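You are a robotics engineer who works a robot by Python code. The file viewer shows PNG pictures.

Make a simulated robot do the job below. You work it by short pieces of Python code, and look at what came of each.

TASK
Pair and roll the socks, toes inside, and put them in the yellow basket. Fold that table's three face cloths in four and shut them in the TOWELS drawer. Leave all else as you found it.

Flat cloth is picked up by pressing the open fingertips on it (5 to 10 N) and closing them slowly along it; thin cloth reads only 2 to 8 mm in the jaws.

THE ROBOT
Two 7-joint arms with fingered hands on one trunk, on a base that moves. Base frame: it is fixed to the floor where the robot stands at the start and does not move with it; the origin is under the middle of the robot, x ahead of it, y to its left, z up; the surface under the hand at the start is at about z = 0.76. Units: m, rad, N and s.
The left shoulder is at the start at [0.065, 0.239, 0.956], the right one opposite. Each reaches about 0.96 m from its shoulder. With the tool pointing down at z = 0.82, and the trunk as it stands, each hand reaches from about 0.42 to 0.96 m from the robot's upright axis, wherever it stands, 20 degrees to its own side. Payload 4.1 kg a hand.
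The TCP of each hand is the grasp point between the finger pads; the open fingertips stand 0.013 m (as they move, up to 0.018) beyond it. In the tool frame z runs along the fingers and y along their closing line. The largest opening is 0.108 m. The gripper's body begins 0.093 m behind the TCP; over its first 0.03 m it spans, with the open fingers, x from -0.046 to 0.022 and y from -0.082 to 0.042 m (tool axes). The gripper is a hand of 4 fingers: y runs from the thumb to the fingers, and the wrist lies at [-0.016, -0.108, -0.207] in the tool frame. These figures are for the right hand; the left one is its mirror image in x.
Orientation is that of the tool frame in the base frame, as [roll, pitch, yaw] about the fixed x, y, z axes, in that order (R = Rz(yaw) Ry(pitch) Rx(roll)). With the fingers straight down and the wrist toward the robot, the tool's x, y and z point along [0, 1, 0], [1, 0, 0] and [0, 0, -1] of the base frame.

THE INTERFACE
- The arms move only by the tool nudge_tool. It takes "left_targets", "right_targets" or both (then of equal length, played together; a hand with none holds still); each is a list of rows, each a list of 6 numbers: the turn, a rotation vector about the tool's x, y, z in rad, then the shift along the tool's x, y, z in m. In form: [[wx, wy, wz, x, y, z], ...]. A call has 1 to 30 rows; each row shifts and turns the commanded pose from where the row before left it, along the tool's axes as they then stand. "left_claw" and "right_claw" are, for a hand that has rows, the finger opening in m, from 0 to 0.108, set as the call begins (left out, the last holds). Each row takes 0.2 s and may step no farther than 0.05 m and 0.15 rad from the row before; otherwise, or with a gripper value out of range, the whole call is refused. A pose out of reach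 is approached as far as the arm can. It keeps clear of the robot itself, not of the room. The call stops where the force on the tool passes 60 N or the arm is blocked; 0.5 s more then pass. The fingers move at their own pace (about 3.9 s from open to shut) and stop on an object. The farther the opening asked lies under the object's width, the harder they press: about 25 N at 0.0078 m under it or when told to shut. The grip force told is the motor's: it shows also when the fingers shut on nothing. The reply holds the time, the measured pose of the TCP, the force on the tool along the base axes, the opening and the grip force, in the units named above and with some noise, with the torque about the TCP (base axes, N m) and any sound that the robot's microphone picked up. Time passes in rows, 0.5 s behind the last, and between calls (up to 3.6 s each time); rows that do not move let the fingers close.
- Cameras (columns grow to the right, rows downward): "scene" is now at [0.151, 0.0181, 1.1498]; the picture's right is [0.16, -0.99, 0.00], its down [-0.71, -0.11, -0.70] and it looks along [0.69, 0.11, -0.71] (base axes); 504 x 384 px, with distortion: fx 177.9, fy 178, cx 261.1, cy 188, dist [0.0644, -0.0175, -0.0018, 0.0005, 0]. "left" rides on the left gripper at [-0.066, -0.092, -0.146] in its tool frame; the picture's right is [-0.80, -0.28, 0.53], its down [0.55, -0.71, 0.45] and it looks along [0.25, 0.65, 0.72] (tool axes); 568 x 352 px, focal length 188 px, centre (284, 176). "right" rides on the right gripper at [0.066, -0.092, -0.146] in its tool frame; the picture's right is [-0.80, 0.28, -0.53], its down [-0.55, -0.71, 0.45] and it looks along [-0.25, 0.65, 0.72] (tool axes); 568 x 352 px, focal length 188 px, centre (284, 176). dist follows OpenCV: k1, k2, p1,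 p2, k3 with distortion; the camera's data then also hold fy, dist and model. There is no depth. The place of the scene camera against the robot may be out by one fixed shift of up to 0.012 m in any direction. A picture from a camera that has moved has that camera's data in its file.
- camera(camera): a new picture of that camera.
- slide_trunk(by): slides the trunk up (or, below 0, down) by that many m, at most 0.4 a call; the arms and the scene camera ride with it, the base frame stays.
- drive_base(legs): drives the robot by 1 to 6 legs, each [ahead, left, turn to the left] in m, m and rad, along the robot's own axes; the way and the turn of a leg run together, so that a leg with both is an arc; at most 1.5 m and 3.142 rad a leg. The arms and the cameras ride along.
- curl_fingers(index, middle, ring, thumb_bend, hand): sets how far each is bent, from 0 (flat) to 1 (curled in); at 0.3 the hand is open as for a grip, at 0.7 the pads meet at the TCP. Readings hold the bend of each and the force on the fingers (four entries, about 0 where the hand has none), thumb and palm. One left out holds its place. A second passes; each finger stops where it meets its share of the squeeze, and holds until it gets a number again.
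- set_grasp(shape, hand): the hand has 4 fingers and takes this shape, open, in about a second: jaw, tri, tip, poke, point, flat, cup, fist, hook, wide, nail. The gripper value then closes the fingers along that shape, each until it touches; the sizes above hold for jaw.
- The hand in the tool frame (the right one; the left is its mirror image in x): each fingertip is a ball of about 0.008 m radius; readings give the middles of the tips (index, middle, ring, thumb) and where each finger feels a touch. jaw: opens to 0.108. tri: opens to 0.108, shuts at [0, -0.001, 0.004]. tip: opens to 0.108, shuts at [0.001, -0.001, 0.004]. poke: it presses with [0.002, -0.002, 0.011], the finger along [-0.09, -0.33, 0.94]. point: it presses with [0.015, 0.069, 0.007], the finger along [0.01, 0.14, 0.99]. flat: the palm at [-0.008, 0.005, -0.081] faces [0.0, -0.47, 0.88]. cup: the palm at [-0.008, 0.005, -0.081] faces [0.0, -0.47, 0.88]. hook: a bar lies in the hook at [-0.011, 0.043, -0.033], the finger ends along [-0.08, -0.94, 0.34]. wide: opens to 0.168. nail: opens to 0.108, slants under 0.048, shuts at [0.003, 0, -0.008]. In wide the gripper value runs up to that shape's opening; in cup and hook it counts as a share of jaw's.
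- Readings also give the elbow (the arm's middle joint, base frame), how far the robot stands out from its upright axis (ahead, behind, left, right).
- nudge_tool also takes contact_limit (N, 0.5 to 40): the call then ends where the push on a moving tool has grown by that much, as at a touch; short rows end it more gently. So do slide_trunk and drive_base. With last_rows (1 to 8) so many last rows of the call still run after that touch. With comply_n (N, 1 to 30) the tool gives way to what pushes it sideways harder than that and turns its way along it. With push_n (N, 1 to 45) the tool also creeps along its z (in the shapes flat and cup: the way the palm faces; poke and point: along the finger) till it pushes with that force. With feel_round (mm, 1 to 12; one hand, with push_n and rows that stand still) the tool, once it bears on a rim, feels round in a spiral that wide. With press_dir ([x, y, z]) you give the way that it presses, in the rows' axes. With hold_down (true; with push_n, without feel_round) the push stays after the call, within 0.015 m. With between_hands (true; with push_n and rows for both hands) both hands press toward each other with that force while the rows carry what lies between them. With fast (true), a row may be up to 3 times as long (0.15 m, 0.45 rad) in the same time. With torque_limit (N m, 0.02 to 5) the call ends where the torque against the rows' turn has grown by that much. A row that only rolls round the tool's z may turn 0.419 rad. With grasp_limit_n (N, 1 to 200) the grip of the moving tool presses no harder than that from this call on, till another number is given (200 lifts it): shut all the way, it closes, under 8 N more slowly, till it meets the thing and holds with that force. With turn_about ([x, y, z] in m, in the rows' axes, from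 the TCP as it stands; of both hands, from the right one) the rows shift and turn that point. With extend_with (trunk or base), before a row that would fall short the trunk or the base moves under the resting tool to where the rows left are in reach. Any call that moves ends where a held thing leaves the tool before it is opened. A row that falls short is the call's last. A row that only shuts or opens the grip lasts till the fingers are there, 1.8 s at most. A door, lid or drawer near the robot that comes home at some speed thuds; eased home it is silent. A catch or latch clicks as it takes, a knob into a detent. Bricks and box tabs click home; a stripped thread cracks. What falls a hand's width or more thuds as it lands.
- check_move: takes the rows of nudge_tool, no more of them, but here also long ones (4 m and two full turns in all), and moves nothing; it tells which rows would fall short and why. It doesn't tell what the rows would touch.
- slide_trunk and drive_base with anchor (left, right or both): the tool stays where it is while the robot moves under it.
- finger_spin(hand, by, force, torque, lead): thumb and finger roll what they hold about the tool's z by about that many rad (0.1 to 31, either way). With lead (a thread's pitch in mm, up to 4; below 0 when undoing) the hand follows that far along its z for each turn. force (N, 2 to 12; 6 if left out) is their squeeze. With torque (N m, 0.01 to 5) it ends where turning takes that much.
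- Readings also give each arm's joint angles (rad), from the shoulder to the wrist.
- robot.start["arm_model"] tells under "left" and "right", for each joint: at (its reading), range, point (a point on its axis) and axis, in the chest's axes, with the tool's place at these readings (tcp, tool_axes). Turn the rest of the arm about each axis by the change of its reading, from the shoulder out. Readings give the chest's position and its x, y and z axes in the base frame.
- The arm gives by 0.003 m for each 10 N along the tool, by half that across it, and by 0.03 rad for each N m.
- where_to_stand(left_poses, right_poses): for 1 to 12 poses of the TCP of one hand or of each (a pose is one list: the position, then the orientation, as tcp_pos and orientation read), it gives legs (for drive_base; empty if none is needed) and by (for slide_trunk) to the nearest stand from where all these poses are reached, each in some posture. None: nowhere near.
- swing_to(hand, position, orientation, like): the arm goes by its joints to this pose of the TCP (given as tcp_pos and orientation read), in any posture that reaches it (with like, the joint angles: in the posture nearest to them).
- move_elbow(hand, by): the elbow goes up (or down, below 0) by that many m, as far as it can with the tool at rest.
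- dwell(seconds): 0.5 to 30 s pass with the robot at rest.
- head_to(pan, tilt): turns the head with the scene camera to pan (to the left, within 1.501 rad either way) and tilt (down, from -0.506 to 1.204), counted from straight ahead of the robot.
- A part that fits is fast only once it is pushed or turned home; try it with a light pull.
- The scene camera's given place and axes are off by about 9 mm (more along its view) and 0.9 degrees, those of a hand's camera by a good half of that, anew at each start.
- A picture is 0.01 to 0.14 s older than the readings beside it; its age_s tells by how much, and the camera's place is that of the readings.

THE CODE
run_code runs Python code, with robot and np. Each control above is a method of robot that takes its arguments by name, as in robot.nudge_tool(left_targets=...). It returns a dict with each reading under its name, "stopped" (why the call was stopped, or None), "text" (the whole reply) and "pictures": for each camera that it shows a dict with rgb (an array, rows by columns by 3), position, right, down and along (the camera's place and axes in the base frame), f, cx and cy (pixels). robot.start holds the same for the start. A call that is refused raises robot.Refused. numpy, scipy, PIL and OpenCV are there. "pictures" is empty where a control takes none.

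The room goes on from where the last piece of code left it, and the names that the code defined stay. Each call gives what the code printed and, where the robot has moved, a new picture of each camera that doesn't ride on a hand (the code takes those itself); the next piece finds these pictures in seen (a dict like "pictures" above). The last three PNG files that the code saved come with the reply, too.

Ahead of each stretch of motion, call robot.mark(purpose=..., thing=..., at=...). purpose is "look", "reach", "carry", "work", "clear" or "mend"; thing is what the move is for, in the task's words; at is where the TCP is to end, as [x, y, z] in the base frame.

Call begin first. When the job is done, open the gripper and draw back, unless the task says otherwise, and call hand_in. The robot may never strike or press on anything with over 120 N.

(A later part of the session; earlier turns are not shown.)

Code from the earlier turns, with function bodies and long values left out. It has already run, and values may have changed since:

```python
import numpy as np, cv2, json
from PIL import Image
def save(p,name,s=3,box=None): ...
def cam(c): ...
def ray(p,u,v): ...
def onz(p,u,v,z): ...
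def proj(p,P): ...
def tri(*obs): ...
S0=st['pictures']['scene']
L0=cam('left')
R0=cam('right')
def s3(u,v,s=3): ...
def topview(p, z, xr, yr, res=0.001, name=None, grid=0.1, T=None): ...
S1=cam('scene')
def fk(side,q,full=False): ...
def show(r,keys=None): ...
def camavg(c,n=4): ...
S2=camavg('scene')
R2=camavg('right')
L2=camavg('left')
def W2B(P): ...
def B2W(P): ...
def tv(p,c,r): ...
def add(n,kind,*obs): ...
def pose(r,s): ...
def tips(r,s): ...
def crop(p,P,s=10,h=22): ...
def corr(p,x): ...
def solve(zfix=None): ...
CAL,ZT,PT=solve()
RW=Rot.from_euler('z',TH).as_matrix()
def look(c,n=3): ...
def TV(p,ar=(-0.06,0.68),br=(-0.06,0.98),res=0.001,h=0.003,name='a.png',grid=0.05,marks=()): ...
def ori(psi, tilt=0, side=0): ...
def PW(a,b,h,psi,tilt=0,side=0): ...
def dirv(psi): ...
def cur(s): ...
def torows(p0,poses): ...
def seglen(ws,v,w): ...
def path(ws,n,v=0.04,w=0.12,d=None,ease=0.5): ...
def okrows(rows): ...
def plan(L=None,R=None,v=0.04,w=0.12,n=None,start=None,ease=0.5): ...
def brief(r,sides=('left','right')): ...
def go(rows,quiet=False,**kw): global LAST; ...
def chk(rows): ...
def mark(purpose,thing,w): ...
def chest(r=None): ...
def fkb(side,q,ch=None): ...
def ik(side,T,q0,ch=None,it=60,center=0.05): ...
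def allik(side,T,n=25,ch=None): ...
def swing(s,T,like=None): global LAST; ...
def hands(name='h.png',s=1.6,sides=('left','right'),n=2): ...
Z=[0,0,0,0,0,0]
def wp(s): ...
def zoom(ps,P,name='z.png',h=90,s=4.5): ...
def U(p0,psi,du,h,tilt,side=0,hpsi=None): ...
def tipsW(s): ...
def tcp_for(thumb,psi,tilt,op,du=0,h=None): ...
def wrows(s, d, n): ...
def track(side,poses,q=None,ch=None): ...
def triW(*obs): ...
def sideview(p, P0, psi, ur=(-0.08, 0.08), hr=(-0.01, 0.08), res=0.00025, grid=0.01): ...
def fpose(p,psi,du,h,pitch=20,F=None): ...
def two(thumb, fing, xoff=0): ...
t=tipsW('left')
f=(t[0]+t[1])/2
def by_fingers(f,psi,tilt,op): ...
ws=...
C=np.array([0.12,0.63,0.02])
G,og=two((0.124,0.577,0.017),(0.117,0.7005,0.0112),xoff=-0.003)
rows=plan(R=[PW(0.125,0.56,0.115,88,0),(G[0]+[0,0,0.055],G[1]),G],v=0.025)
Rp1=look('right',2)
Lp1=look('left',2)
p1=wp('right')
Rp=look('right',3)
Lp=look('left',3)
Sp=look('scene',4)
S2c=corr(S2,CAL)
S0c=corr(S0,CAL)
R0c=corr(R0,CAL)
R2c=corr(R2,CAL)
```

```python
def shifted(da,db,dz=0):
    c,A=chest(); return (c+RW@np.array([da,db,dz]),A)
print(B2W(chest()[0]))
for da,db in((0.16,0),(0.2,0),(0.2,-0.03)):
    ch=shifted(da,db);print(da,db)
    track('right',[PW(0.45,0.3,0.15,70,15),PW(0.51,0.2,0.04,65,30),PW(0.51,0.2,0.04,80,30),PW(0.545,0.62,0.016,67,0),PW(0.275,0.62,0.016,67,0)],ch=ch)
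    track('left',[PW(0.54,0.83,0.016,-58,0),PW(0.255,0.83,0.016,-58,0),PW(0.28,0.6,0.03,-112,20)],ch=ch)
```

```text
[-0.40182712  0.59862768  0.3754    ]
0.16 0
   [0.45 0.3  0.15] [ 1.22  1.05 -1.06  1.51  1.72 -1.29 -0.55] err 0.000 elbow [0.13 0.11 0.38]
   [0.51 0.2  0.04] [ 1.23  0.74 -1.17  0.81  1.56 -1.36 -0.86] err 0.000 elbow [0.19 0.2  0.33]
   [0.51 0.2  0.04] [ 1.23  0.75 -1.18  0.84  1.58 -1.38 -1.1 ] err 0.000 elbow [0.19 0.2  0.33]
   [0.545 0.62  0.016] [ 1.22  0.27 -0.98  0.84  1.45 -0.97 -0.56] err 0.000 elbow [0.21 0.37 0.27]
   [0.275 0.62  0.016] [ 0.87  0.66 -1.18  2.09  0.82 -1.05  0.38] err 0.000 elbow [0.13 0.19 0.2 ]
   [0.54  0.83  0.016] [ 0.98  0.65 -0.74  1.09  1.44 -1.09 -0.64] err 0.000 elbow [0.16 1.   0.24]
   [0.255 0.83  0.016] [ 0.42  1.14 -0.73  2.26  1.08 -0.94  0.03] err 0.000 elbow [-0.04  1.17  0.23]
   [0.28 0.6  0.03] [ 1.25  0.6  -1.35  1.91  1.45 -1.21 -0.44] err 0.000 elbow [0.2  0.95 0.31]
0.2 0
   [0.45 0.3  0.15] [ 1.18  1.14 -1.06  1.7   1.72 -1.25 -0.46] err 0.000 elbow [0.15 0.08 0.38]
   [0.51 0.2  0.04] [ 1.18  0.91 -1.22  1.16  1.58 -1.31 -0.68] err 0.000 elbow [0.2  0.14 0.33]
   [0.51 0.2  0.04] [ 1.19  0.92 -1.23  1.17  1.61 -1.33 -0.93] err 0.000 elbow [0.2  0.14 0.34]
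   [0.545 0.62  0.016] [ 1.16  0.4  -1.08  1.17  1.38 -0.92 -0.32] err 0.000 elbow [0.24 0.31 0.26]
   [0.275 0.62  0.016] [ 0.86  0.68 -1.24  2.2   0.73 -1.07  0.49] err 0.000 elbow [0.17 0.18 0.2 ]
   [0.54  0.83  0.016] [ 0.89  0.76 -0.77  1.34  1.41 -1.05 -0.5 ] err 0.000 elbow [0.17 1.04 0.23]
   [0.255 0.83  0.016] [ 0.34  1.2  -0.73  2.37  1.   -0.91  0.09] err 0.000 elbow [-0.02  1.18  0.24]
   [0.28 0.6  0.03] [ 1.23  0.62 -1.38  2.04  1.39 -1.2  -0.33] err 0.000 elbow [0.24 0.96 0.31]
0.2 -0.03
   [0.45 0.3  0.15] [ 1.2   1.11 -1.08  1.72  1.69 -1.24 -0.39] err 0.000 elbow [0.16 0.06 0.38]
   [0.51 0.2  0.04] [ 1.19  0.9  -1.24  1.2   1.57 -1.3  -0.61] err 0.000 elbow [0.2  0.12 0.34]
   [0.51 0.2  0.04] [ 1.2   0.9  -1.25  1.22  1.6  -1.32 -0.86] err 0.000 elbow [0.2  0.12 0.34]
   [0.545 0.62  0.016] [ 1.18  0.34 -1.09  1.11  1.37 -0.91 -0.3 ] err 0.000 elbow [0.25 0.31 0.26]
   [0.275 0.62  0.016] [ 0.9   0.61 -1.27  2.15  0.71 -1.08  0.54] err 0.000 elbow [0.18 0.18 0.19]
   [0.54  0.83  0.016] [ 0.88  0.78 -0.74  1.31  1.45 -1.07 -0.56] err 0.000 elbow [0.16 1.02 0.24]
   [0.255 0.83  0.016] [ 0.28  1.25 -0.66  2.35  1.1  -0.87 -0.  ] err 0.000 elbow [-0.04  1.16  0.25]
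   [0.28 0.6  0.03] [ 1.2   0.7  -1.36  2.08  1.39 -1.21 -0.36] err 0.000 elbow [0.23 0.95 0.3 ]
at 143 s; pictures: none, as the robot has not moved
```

```python
LAST=robot.drive_base(legs=[[0.16,0,0]]); brief(LAST); print(B2W(chest()[0]))
if not LAST['stopped']:
    rows=plan(R=[PW(0.48,0.27,0.14,74,16),PW(0.508,0.2,0.085,75,27),PW(0.51,0.19,0.04,75,32)],v=0.025)
    chk(rows);go(rows)
Rp=look('right',3);Lp=look('left',3);Sp=look('scene',4)
zoom([Lp,Rp,Sp],wp('right'),h=80,s=3.7)
```

```text
t 148.6 stopped: None
  left W [0.3187 0.8501 0.1389] psi -72.0 tilt -0.2 side 0.1 F [-1.1, -0.4, -1.3] open 0.069 grip 0.0 ff [0.0, 0.0, 0.0, 0.0, 0.0, 0.1] q [0.69, 1.16, -0.55, 2.09, 1.62, -1.2, -0.35]
  right W [0.4192 0.3998 0.1695] psi 75.1 tilt 8.1 side -0.2 F [0.2, -2.2, -2.6] open 0.0171 grip 0.5 ff [0.0, 0.0, 0.0, 0.0, 0.0, 0.1] q [1.17, 1.01, -0.94, 1.73, 1.68, -1.25, -0.4]
[-0.24196485  0.59913453  0.3753    ]
12 rows: every row is in reach
right fingertips at the last pose, as now bent (base frame): [[1.134, 0.239, 0.808], [1.151, 0.231, 0.808], [1.165, 0.223, 0.814], [1.131, 0.21, 0.826]]
t 151.8 stopped: None
  right W [0.5098 0.1891 0.0409] psi 75.0 tilt 32.0 side 0.1 F [-2.0, -1.0, -0.9] open 0.0171 grip 1.1 ff [0.0, 0.1, 0.1, 0.0, 0.0, 0.0] q [1.22, 0.74, -1.13, 0.81, 1.51, -1.41, -1.03]
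  extra {"right joints allow a turn about the tool's z of": [2.967, 0.0]}
at 152 s; pictures: scene, z.png
```

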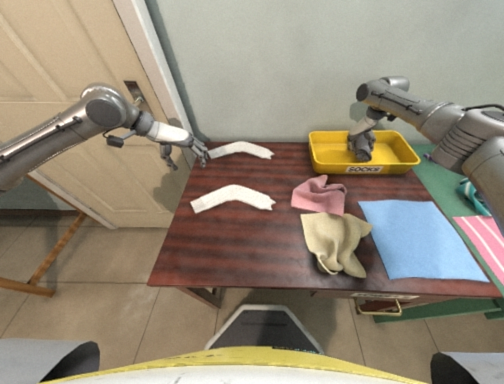

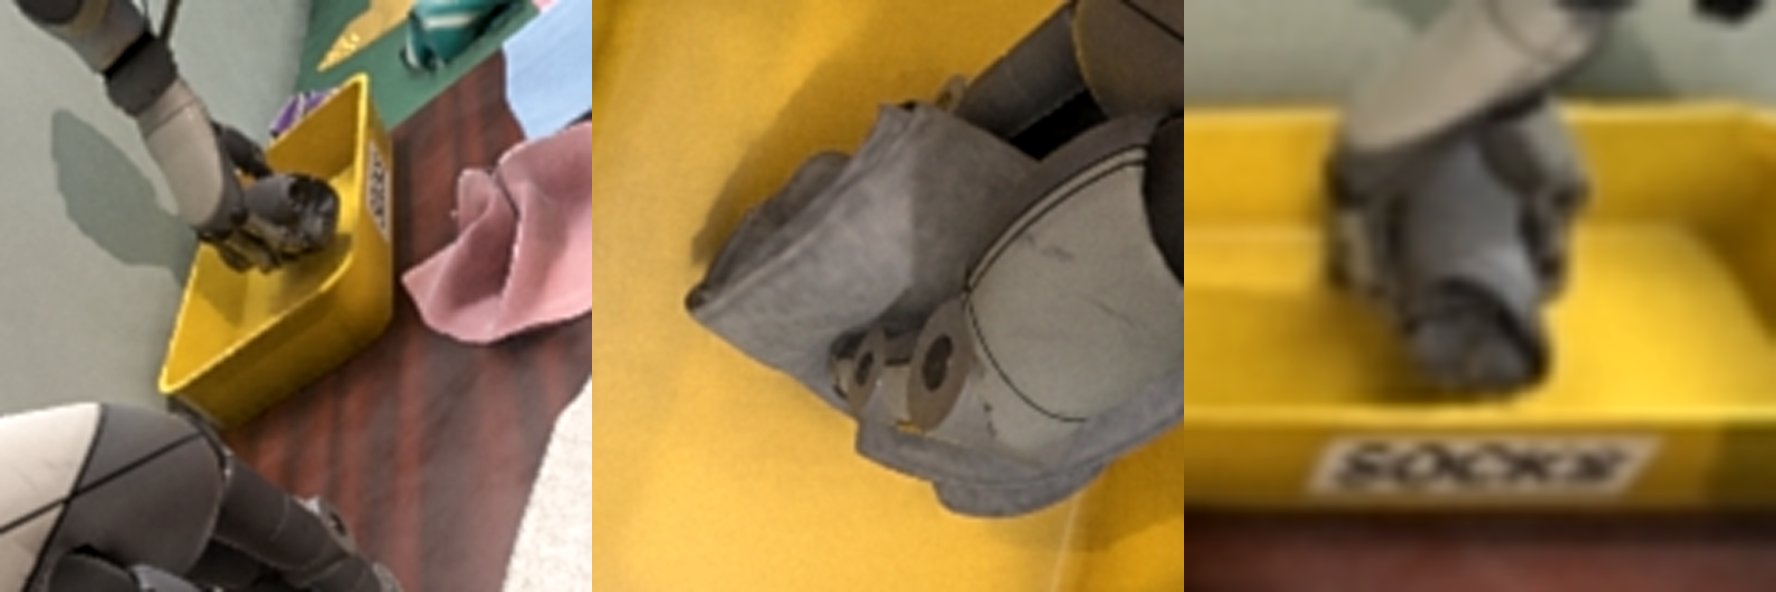

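```python
brief(LAST)
go(plan(R=[PW(0.509,0.187,0.031,75,32)],v=0.005),quiet=True)
t=tipsW('right'); print(t.round(3)); f=(t[0]+t[1])/2; u=dirv(75)
mark('clear','grey roll',(0.47,0.26,0.15))
ws=[by_fingers(f+u*0.010+[0,0,0.0],75,22,0.035),by_fingers(f+u*0.028+[0,0,0.001],75,13,0.06),by_fingers(f+u*0.045+[0,0,0.004],75,8,0.085),by_fingers(f+u*0.052+[0,0,0.02],75,5,0.10)]
go(plan(R=ws,n=14,ease=0,v=0.01,w=0.3),right_claw=0.1,quiet=True)
p1=wp('right')
go(plan(R=[PW(p1[0],p1[1],0.10,75,3),PW(0.48,0.29,0.15,72,0)],v=0.025))
Rp=look('right',3);Lp=look('left',3);Sp=look('scene',4)
zoom([Lp,Rp,Sp],[0.515,0.2,0.03],h=60,s=5)
```

```text
t 151.8 stopped: None
  left W [0.3176 0.85   0.1396] psi -72.0 tilt -0.3 side 0.2 F [0.2, 0.0, -1.7] open 0.069 grip 0.0 ff [0.0, 0.1, 0.0, 0.0, 0.0, 0.1] q [0.69, 1.16, -0.55, 2.09, 1.62, -1.2, -0.35]
  right W [0.5098 0.1891 0.0409] psi 75.0 tilt 32.0 side 0.1 F [-2.0, -1.0, -0.9] open 0.0171 grip 1.1 ff [0.0, 0.1, 0.1, 0.0, 0.0, 0.0] q [1.22, 0.74, -1.13, 0.81, 1.51, -1.41, -1.03]
  extra {"right joints allow a turn about the tool's z of": [2.967, 0.0]}
[[0.504 0.201 0.019]
 [0.521 0.196 0.019]
 [0.537 0.19  0.026]
 [0.505 0.172 0.038]]
t 159.2 stopped: None
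  right W [0.4796 0.29   0.1498] psi 72.0 tilt 0.2 side 0.0 F [-1.3, -1.4, 0.1] open 0.1003 grip 0.2 ff [0.0, 0.1, 0.1, 0.1, 0.0, 0.0] q [1.11, 1.03, -0.86, 1.35, 1.86, -1.25, -0.8]
  extra {"right joints allow a turn about the tool's z of": [3.84, -0.873]}
at 159 s; pictures: scene, z.png
```

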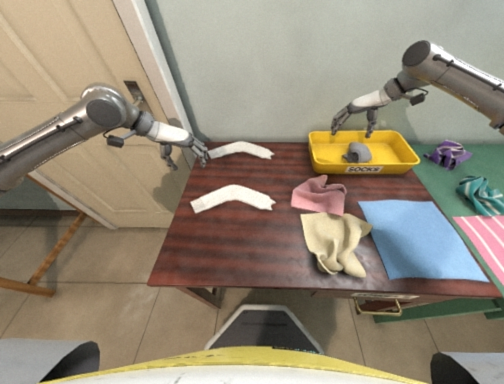

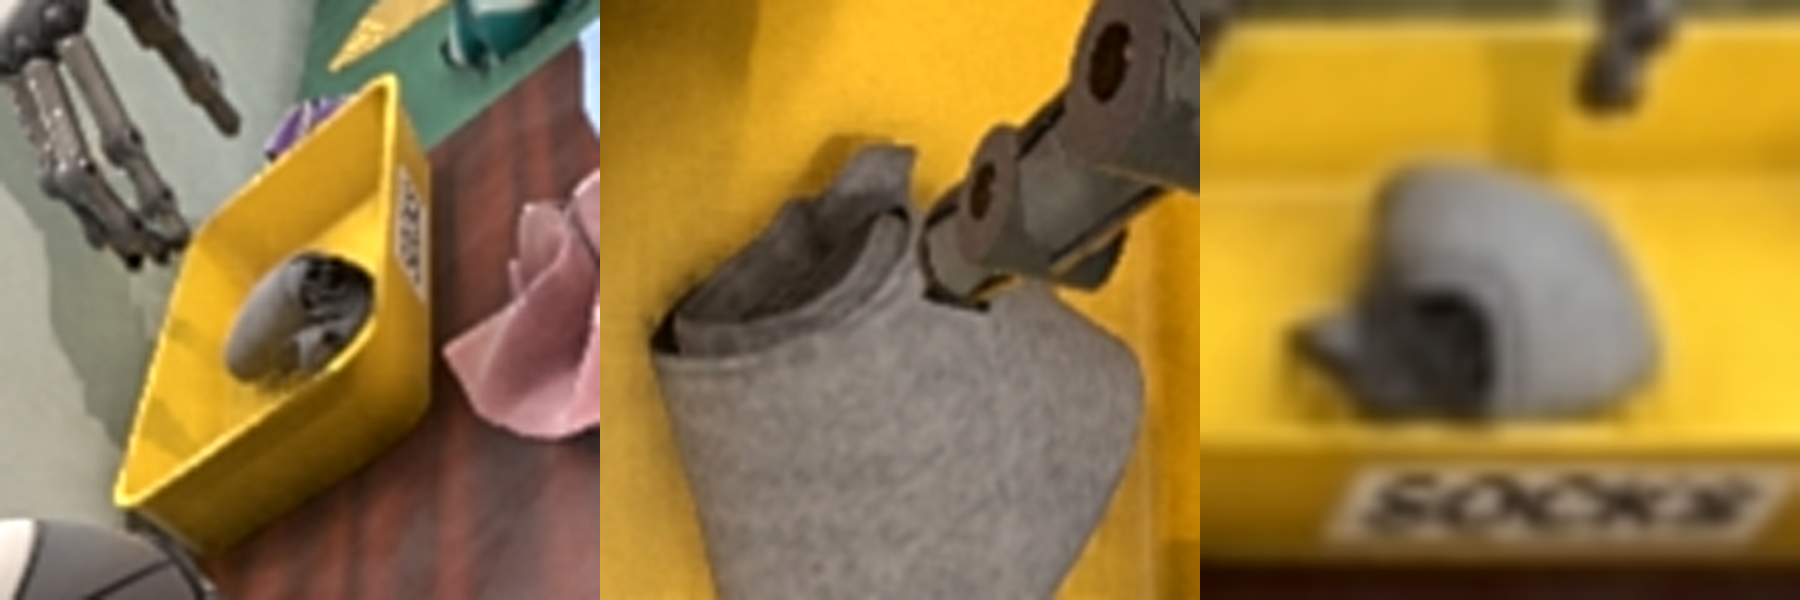

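```python
Image.fromarray(np.hstack([TV(p,(0.18,0.68),(0.52,0.92),0.00065,h=0.004,name=None) for p in(Sp,Lp,Rp)])).save('a.png')
```

```text
at 159 s; pictures: a.png
```

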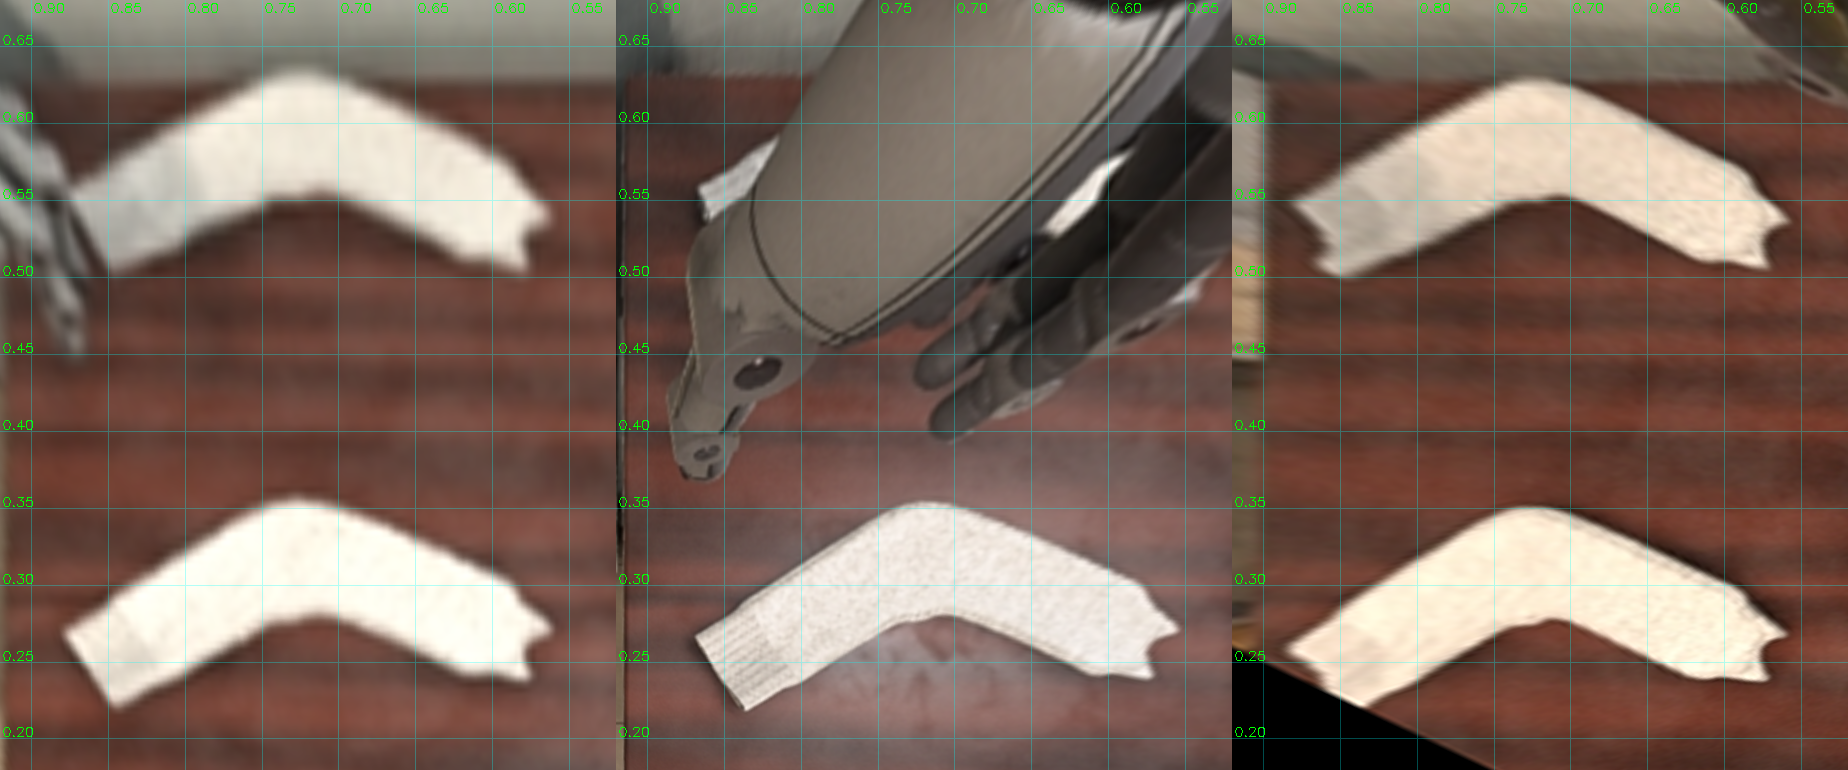

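```python
gR=(0.544,0.599,64.); gL=(0.5405,0.8357,-62.)
mark('reach','far white sock',(*gR[:2],0.015))
rows=plan(L=[PW(0.48,0.842,0.10,-66),PW(*gL[:2],0.04,gL[2])],R=[PW(0.52,0.53,0.115,66),PW(*gR[:2],0.04,gR[2])],v=0.03)
chk(rows);go(rows,left_claw=0.029,right_claw=0.029)
Lp,Rp=hands()
mk=list(tipsW('left'))+list(tipsW('right'))
a=TV(Lp,(0.45,0.68),(0.72,0.92),0.0004,name=None,marks=mk);b=TV(Rp,(0.45,0.68),(0.52,0.72),0.0004,name=None,marks=mk)
Image.fromarray(np.hstack([a,b])).save('a.png')
```

```text
12 rows: every row is in reach
left fingertips at the last pose, as now bent (base frame): [[1.279, 0.814, 0.815], [1.297, 0.82, 0.815], [1.314, 0.825, 0.819], [1.265, 0.9, 0.816]]
right fingertips at the last pose, as now bent (base frame): [[1.266, 0.674, 0.816], [1.281, 0.665, 0.817], [1.295, 0.655, 0.821], [1.212, 0.573, 0.817]]
t 161.9 stopped: stopped in row 12 (left hand): the arm was blocked (hand on something outside); the commanded pose is now the measured one
  left W [0.5129 0.8376 0.0735] psi -63.8 tilt 0.0 side 0.1 F [-0.7, -0.1, -0.5] open 0.0281 grip 0.1 ff [0.0, 0.0, 0.0, 0.0, 0.0, 0.0] q [0.98, 0.76, -0.7, 1.28, 1.5, -1.2, -0.62]
  right W [0.5332 0.5702 0.0807] psi 64.8 tilt -0.3 side -0.1 F [-2.7, -2.0, -0.6] open 0.0302 grip 0.0 ff [0.0, 0.0, 0.1, 0.1, 0.0, 0.0] q [1.24, 0.52, -1.06, 1.18, 1.5, -0.98, -0.34]
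  extra {"left joints allow a turn about the tool's z of": [0.524, -3.142], "right joints allow a turn about the tool's z of": [2.443, -0.349], 'the left wrist leant on something, up to 28 N': '', 'stops so far': 1, 'stopped in row 12 (left hand)': 'the arm was blocked (hand on something outside); the commanded pose is now the measured one'}
at 162 s; pictures: scene, h.png, a.png
```

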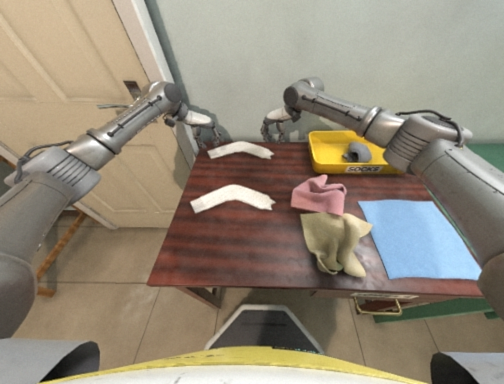

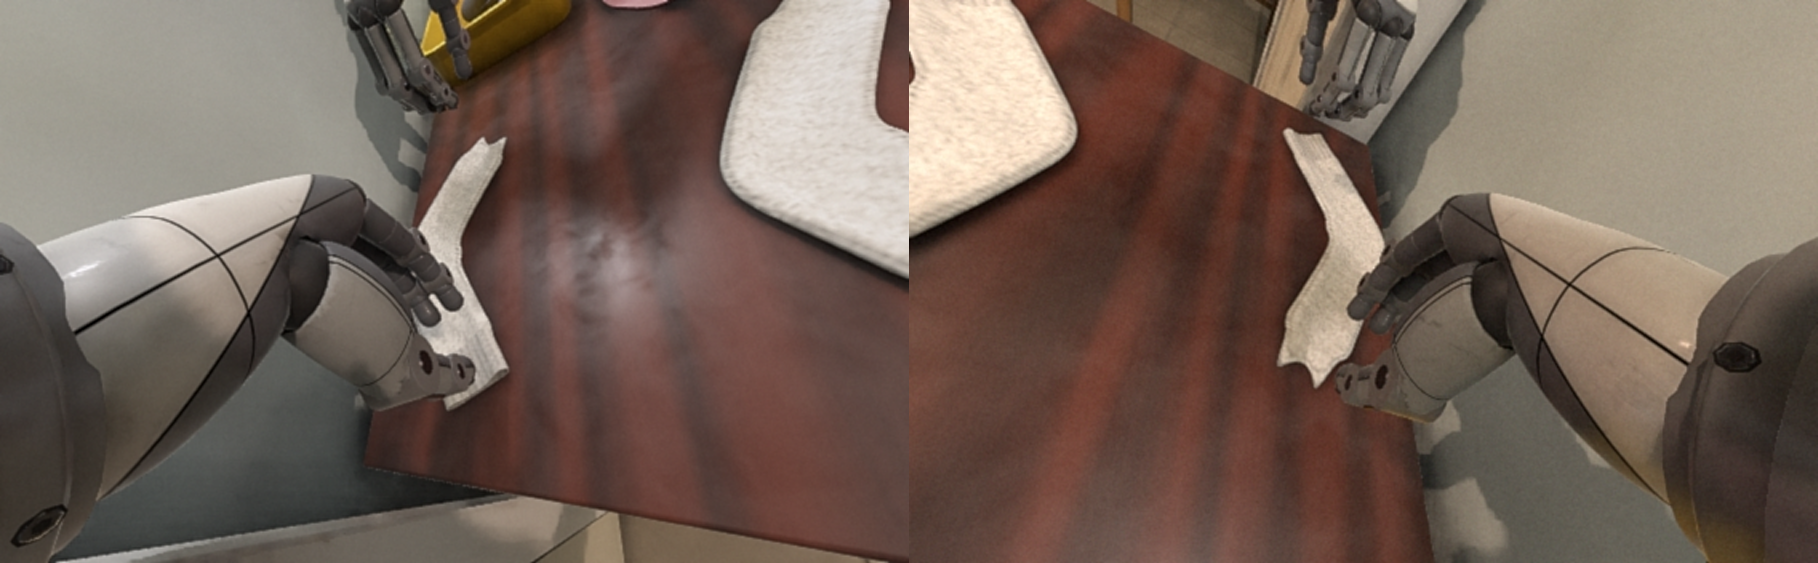

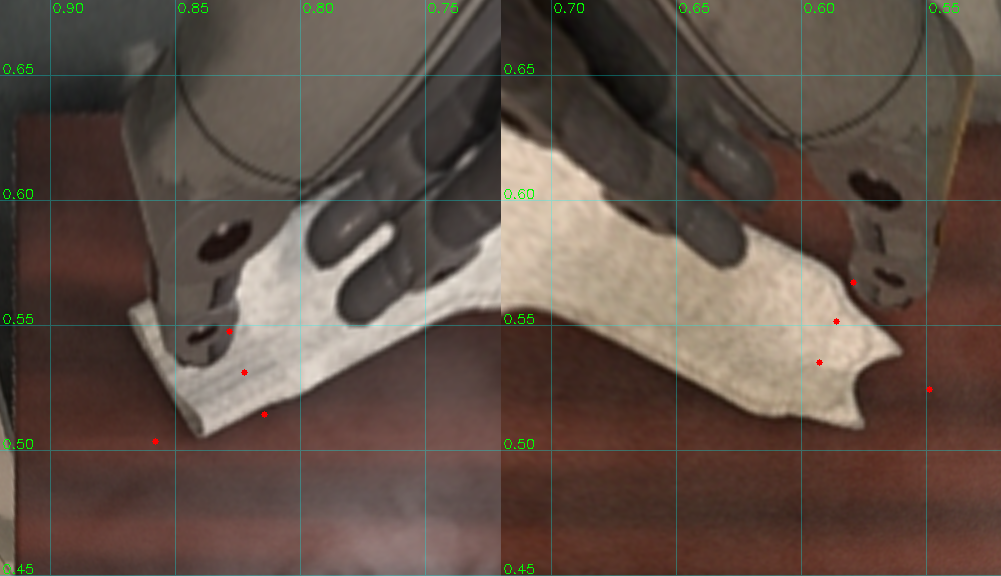

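```python
Sp=look('scene',4); save(Sp,'s.png',6,(80,30,340,190))
for s in('left','right'):
    P,R,pts,axs=fkb(s,LAST[s+'_joint angles']); print(s,B2W(pts).round(3).tolist()); print('  axes5,6,7',(axs[4:]@RW).round(2).tolist())
L2c=corr(L2,CAL);S1c=corr(S1,CAL)
print('handle root',triW((S2c,*s3(466,250)),(L2c,*s3(527,124,2))))
print('handle tip',triW((S2c,*s3(368,258)),(L2c,*s3(472,181,2))))
print('plate top',triW((S2c,*s3(466,190)),(L2c,*s3(510,65,2))))
print('frame foot',B2W(onz(L2c,*s3(738,372,2),0)).round(3),B2W(onz(L2c,*s3(724,377,2),0)).round(3))
print('door foot',B2W(onz(S2c,*s3(450,630),0)).round(3),'skirting',B2W(onz(S2c,*s3(150,608),0)).round(3))
```

```text
left [[-0.177, 0.762, 0.376], [-0.16, 0.833, 0.385], [-0.074, 0.899, 0.346], [0.146, 1.031, 0.262], [0.252, 1.001, 0.268], [0.477, 0.94, 0.284], [0.492, 0.91, 0.24]]
  axes5,6,7 [[-0.85, 0.5, -0.17], [-0.53, -0.78, 0.34], [-0.27, 0.54, 0.8]]
right [[-0.176, 0.431, 0.375], [-0.155, 0.361, 0.389], [-0.049, 0.327, 0.361], [0.209, 0.277, 0.301], [0.302, 0.336, 0.296], [0.499, 0.462, 0.29], [0.513, 0.492, 0.246]]
  axes5,6,7 [[0.66, 0.75, 0.03], [0.74, -0.64, -0.2], [0.26, 0.55, -0.79]]
handle root (array([0.5296, 1.0558, 0.2322]), [0.0011, 0.0011])
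handle tip (array([0.4865, 1.1623, 0.2384]), [0.0002, 0.0002])
plate top (array([0.5476, 1.0313, 0.2948]), [0.001, 0.001])
frame foot [ 0.523  0.942 -0.779] [ 0.533  0.987 -0.779]
door foot [ 0.543  1.597 -0.779] skirting [ 0.603  2.475 -0.779]
at 162 s; pictures: s.png
```

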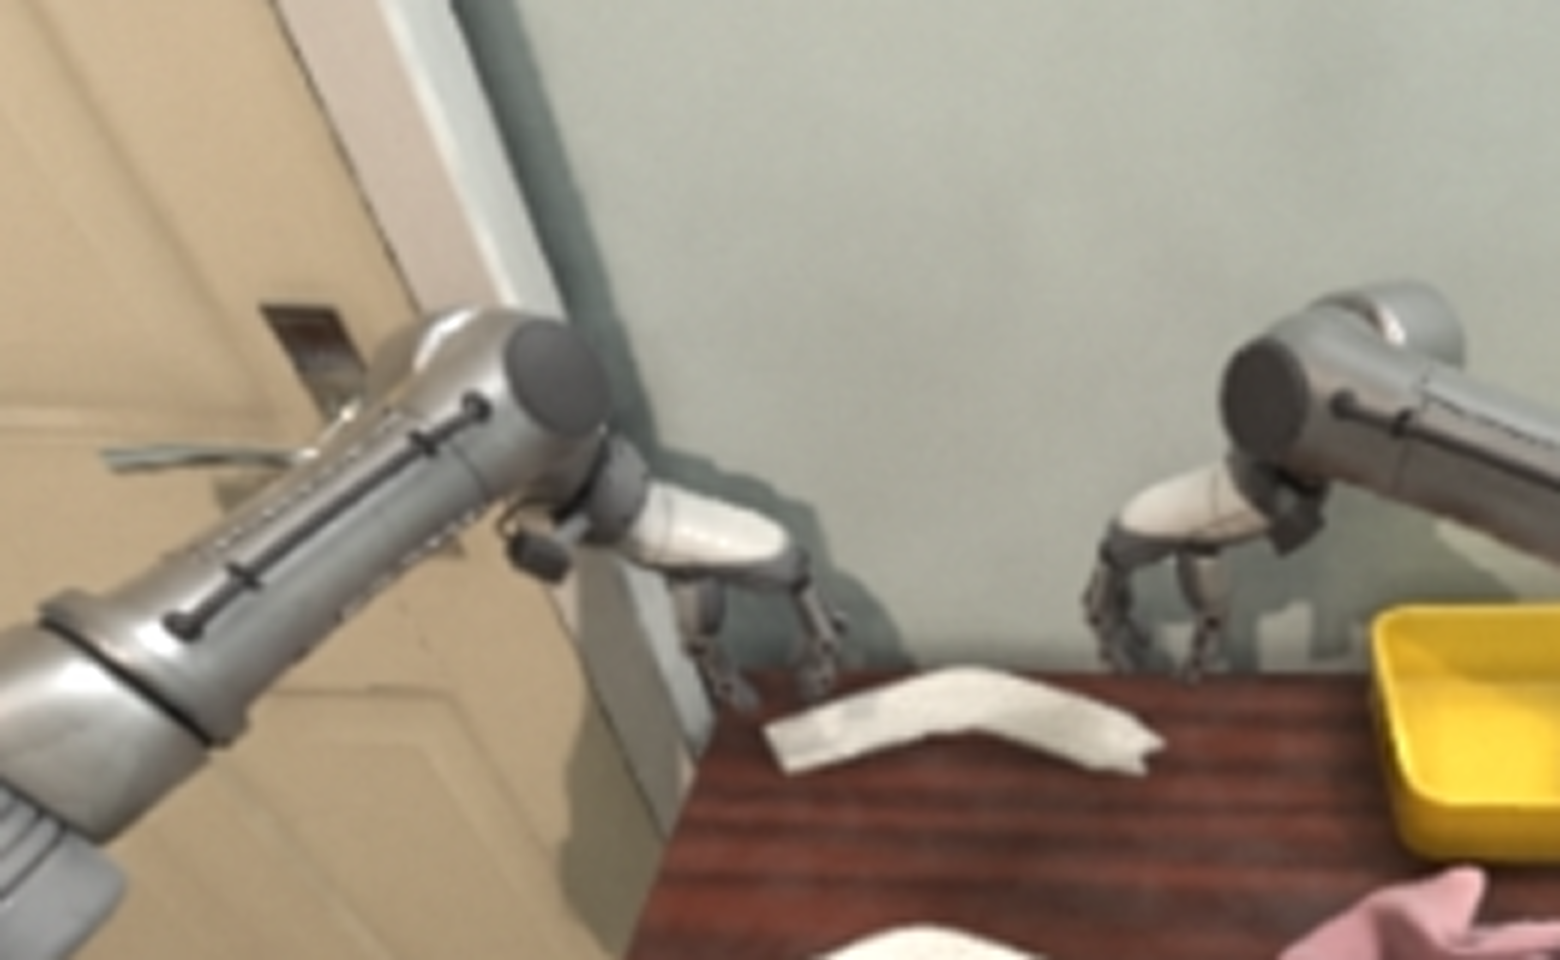

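```python
gL=(0.543,0.836,-45.)
TLg=PW(*gL[:2],0.022,gL[2],0,7)
q,e,el=ik('left',TLg,LAST['left_joint angles']); print(e,B2W(fkb('left',q)[2][5]).round(3))
mark('mend','far white sock',(*gL[:2],0.015))
rows=plan(L=[PW(0.518,0.836,0.058,-48,0,6),TLg],R=[PW(0.54,0.59,0.055,64),PW(*gR[:2],0.022,gR[2],-1)],v=0.01,w=0.07)
chk(rows);go(rows)
if not LAST['stopped']:
    go(dict(left_targets=[Z]*6,right_targets=[Z]*6),push_n=6)
    print(tipsW('left').round(3),tipsW('right').round(3))
    Lp=look('left',3);Rp=look('right',3); zoom([Lp,Rp],dict(left=wp('left'),right=wp('right')),h=70,s=5)
```

```text
3.4652441451010165e-16 [0.46  0.906 0.229]
9 rows: every row is in reach
left fingertips at the last pose, as now bent (base frame): [[1.284, 0.836, 0.793], [1.299, 0.846, 0.797], [1.313, 0.855, 0.803], [1.266, 0.878, 0.797]]
right fingertips at the last pose, as now bent (base frame): [[1.245, 0.647, 0.798], [1.259, 0.636, 0.798], [1.274, 0.627, 0.802], [1.226, 0.605, 0.798]]
t 164.9 stopped: None
  left W [0.5451 0.8373 0.02  ] psi -45.1 tilt 0.1 side 6.6 F [0.2, 0.2, -0.6] open 0.0281 grip 0.0 ff [0.1, 0.0, 0.0, 0.0, 0.0, 0.1] q [0.9, 0.7, -0.78, 1.32, 1.1, -0.98, -0.22]
  right W [0.5436 0.6003 0.0226] psi 64.3 tilt -0.5 side 0.4 F [-0.4, -1.7, -1.5] open 0.0302 grip 0.1 ff [0.1, 0.0, 0.0, 0.0, 0.1, 0.0] q [1.21, 0.38, -1.07, 0.98, 1.48, -0.92, -0.44]
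  extra {"left joints allow a turn about the tool's z of": [0.698, -2.443], "right joints allow a turn about the tool's z of": [2.094, -0.175], 'the left wrist leant on something, up to 22 N': '', 'stops so far': 1}
t 166.5 stopped: None
  left W [0.5458 0.837  0.0164] psi -45.0 tilt -0.4 side 6.7 F [0.3, -0.2, 6.4] open 0.029 grip 0.1 ff [0.0, 0.1, 0.0, 0.1, 0.1, 0.1] q [0.9, 0.7, -0.78, 1.31, 1.11, -0.97, -0.23]
  right W [0.5437 0.6007 0.0142] psi 64.3 tilt -0.8 side 0.4 F [-0.7, -1.4, 6.2] open 0.0293 grip 0.1 ff [0.0, 0.1, 0.1, 0.1, 0.0, 0.0] q [1.2, 0.36, -1.06, 0.95, 1.49, -0.9, -0.46]
  extra {'left_mean force': [0.23, -0.72, 3.66], 'right_mean force': [-1.0, -1.4, 3.04], "left joints allow a turn about the tool's z of": [0.698, -2.443], "right joints allow a turn about the tool's z of": [2.094, -0.175], 'stops so far': 1}
[[0.556 0.816 0.011]
 [0.568 0.829 0.014]
 [0.581 0.84  0.019]
 [0.53  0.854 0.014]] [[0.545 0.623 0.01 ]
 [0.562 0.616 0.011]
 [0.578 0.609 0.014]
 [0.535 0.579 0.011]]
at 167 s; pictures: scene, z.png
```

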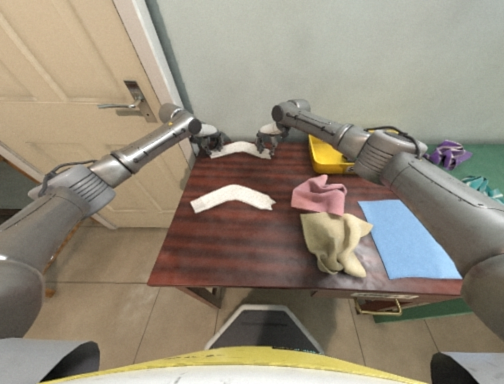

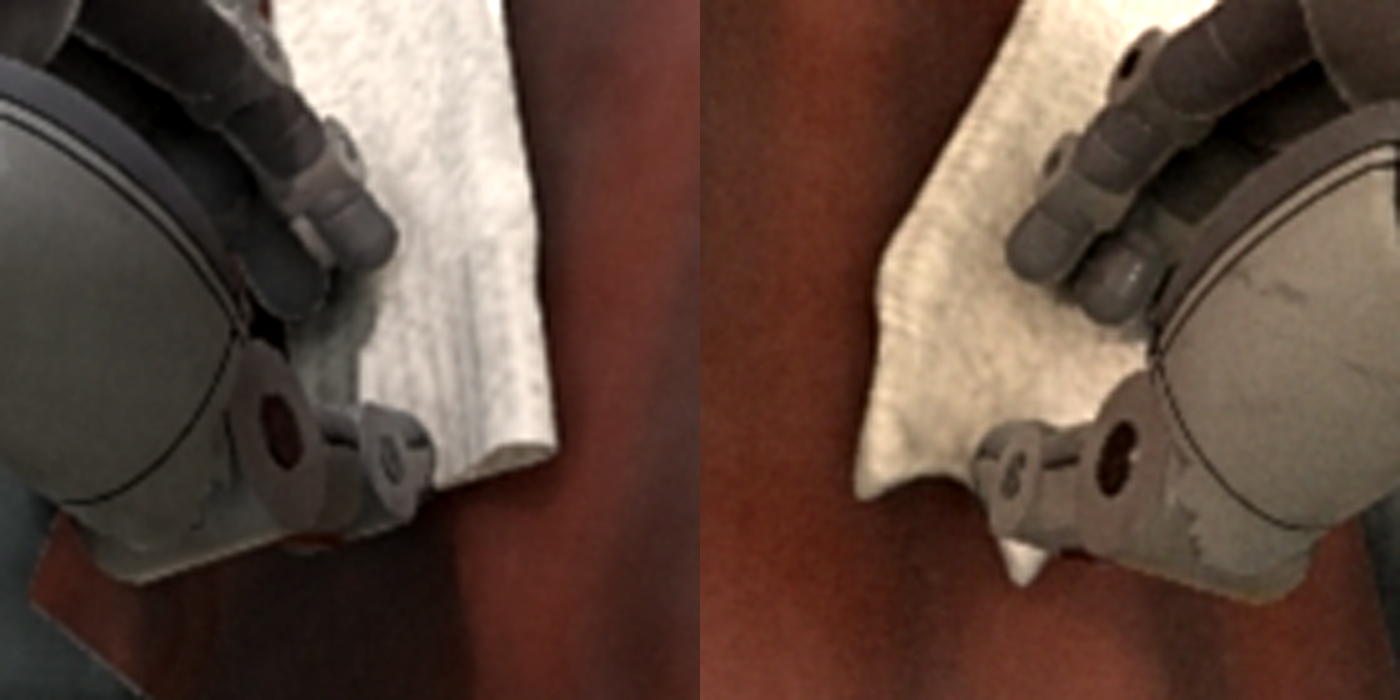

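```python
mark('work','far white sock',(0.549,0.612,0.015))
rw=[[0,0,0,0,0.0024,0]]*5+[Z]*3
go(dict(left_targets=rw,right_targets=rw),push_n=6,left_claw=0,right_claw=0)
pL=wp('left');pR=wp('right')
# the same grip points on the near sock
def transfer(p,f0,psi0,f1,psi1):
    d=np.array(p[:2])-f0; c,s=np.cos(np.radians(psi1-psi0)),np.sin(np.radians(psi1-psi0)); return np.array(f1)+np.array([c*d[0]-s*d[1],s*d[0]+c*d[1]])
qR=transfer(pR,(0.540,0.562),64,(0.271,0.561),67); qL=transfer(pL,(0.5275,0.8605),-62,(0.2425,0.859),-58); print(qL,qR)
mark('carry','far white sock',(*qR,0.02))
rows=plan(L=[PW(pL[0]-0.02,pL[1],0.04,-45,0,7),PW(pL[0]-0.10,pL[1],0.085,-44,0,7),PW(qL[0]+0.06,qL[1],0.085,-42,0,7),PW(qL[0]+0.012,qL[1],0.05,-41,0,7)],
          R=[PW(pR[0]-0.02,pR[1],0.04,64),PW(pR[0]-0.095,pR[1],0.085,65),PW(qR[0]+0.056,qR[1],0.085,66),PW(qR[0]+0.012,qR[1],0.05,67)],v=0.022)
chk(rows);go(rows)
Lp,Rp=hands(); Sp=look('scene'); TV(Sp,(0.16,0.44),(0.5,0.94),0.0005,h=0.006);
```

```text
t 168.6 stopped: None
  left W [0.5541 0.8292 0.0167] psi -45.0 tilt -0.1 side 6.7 F [-1.0, -0.8, 3.9] open 0.0 grip 25.0 ff [0.1, 0.0, 0.0, 0.1, 0.0, 0.1] q [0.92, 0.67, -0.79, 1.26, 1.11, -0.97, -0.24]
  right W [0.5495 0.6114 0.0144] psi 64.3 tilt -0.6 side 0.3 F [-1.7, -0.5, 5.8] open 0.0 grip 25.1 ff [0.0, 0.1, 0.0, 0.0, 0.0, 0.0] q [1.23, 0.32, -1.05, 0.88, 1.5, -0.91, -0.5]
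  extra {'left_mean force': [-0.68, -1.33, 4.62], 'right_mean force': [-1.79, 0.18, 5.62], "left joints allow a turn about the tool's z of": [0.698, -2.269], "right joints allow a turn about the tool's z of": [1.92, -0.175], 'stops so far': 1}
[0.27117656 0.82961323] [0.27785117 0.61083712]
14 rows: every row is in reach
left fingertips at the last pose, as now bent (base frame): [[1.014, 0.886, 0.818], [1.028, 0.899, 0.821], [1.04, 0.91, 0.828], [1.013, 0.899, 0.82]]
right fingertips at the last pose, as now bent (base frame): [[0.983, 0.683, 0.82], [0.999, 0.673, 0.82], [1.012, 0.662, 0.823], [0.983, 0.67, 0.82]]
t 172.8 stopped: None
  left W [0.2825 0.8298 0.0463] psi -41.0 tilt 0.2 side 6.8 F [-0.1, -0.3, -0.1] open 0.0 grip 25.6 ff [0.0, 0.0, 0.1, 0.0, 0.0, 0.1] q [0.41, 1.02, -0.68, 2.33, 0.71, -1.18, 0.4]
  right W [0.2894 0.6111 0.0447] psi 66.6 tilt 0.2 side 0.0 F [-0.6, -1.6, 0.8] open 0.0 grip 24.4 ff [0.0, 0.0, 0.0, 0.0, 0.0, 0.0] q [0.94, 0.71, -1.16, 2.1, 0.91, -1.04, 0.39]
  extra {"left joints allow a turn about the tool's z of": [4.014, -1.222], "right joints allow a turn about the tool's z of": [1.396, -3.491], 'stops so far': 1}
at 174 s; pictures: scene, h.png, a.png
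```

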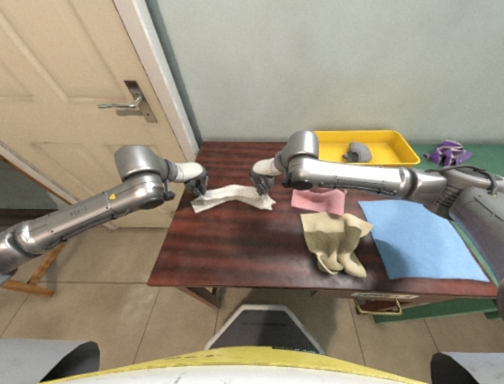

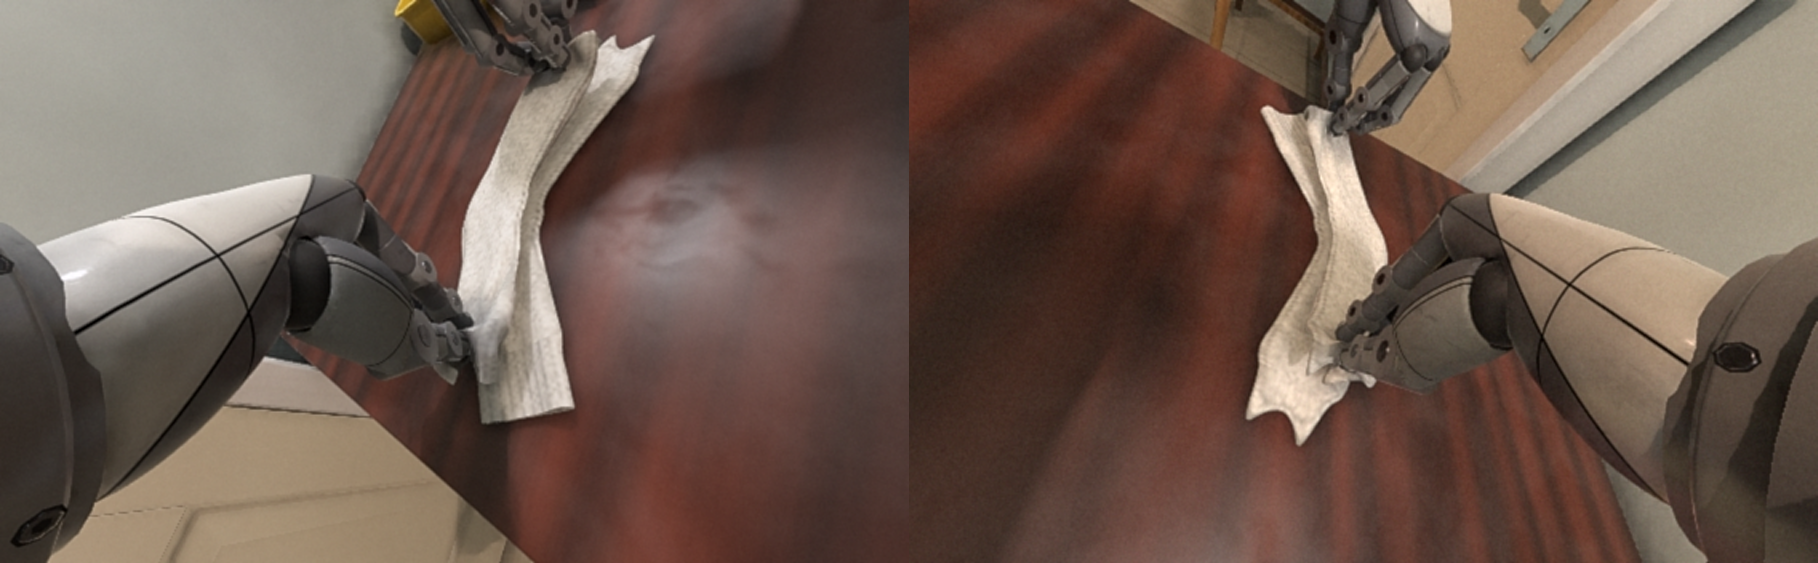

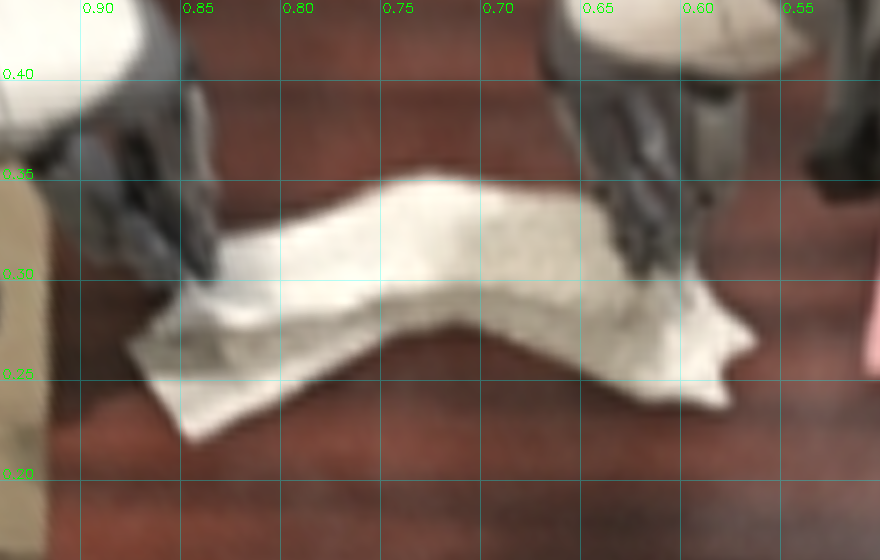

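```python
go(plan(L=[PW(qL[0]-0.001,qL[1],0.0195,-41,0,5)],R=[PW(qR[0]-0.001,qR[1]-0.002,0.018,67,-1)],v=0.008),quiet=True)
mark('clear','far white sock',(*qR,0.02))
rw=[[0,0,0,0,-0.0012,0.0005]]*2+[[0,0,0,0,-0.003,0]]*5
go(dict(left_targets=rw,right_targets=rw),left_claw=0.034,right_claw=0.034)
print(tipsW('left').round(3),tipsW('right').round(3))
Lp=look('left',3);Rp=look('right',3); zoom([Lp,Rp],dict(left=wp('left'),right=wp('right')),h=70,s=5)
zoom([Lp,Rp],dict(left=wp('right'),right=wp('left')),'z2.png',h=50,s=6)
```

```text
t 177.6 stopped: None
  left W [0.2583 0.8412 0.018 ] psi -41.0 tilt -0.4 side 5.2 F [-0.4, -0.8, 0.4] open 0.0267 grip 2.6 ff [0.0, 0.0, 0.1, 0.1, 0.0, 0.0] q [0.3, 1.05, -0.67, 2.34, 0.67, -1.1, 0.38]
  right W [0.2702 0.5926 0.017 ] psi 67.0 tilt -1.4 side -0.2 F [0.3, -1.3, 0.2] open 0.0275 grip 1.5 ff [0.0, 0.1, 0.1, 0.0, 0.1, 0.0] q [0.85, 0.75, -1.18, 2.15, 0.82, -0.99, 0.37]
  extra {"left joints allow a turn about the tool's z of": [4.014, -1.92], "right joints allow a turn about the tool's z of": [1.396, -3.665], 'stops so far': 1}
[[0.273 0.819 0.013]
 [0.28  0.835 0.015]
 [0.291 0.849 0.021]
 [0.248 0.85  0.015]] [[0.272 0.619 0.013]
 [0.288 0.607 0.014]
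 [0.303 0.6   0.018]
 [0.265 0.579 0.015]]
at 178 s; pictures: scene, z.png, z2.png
```

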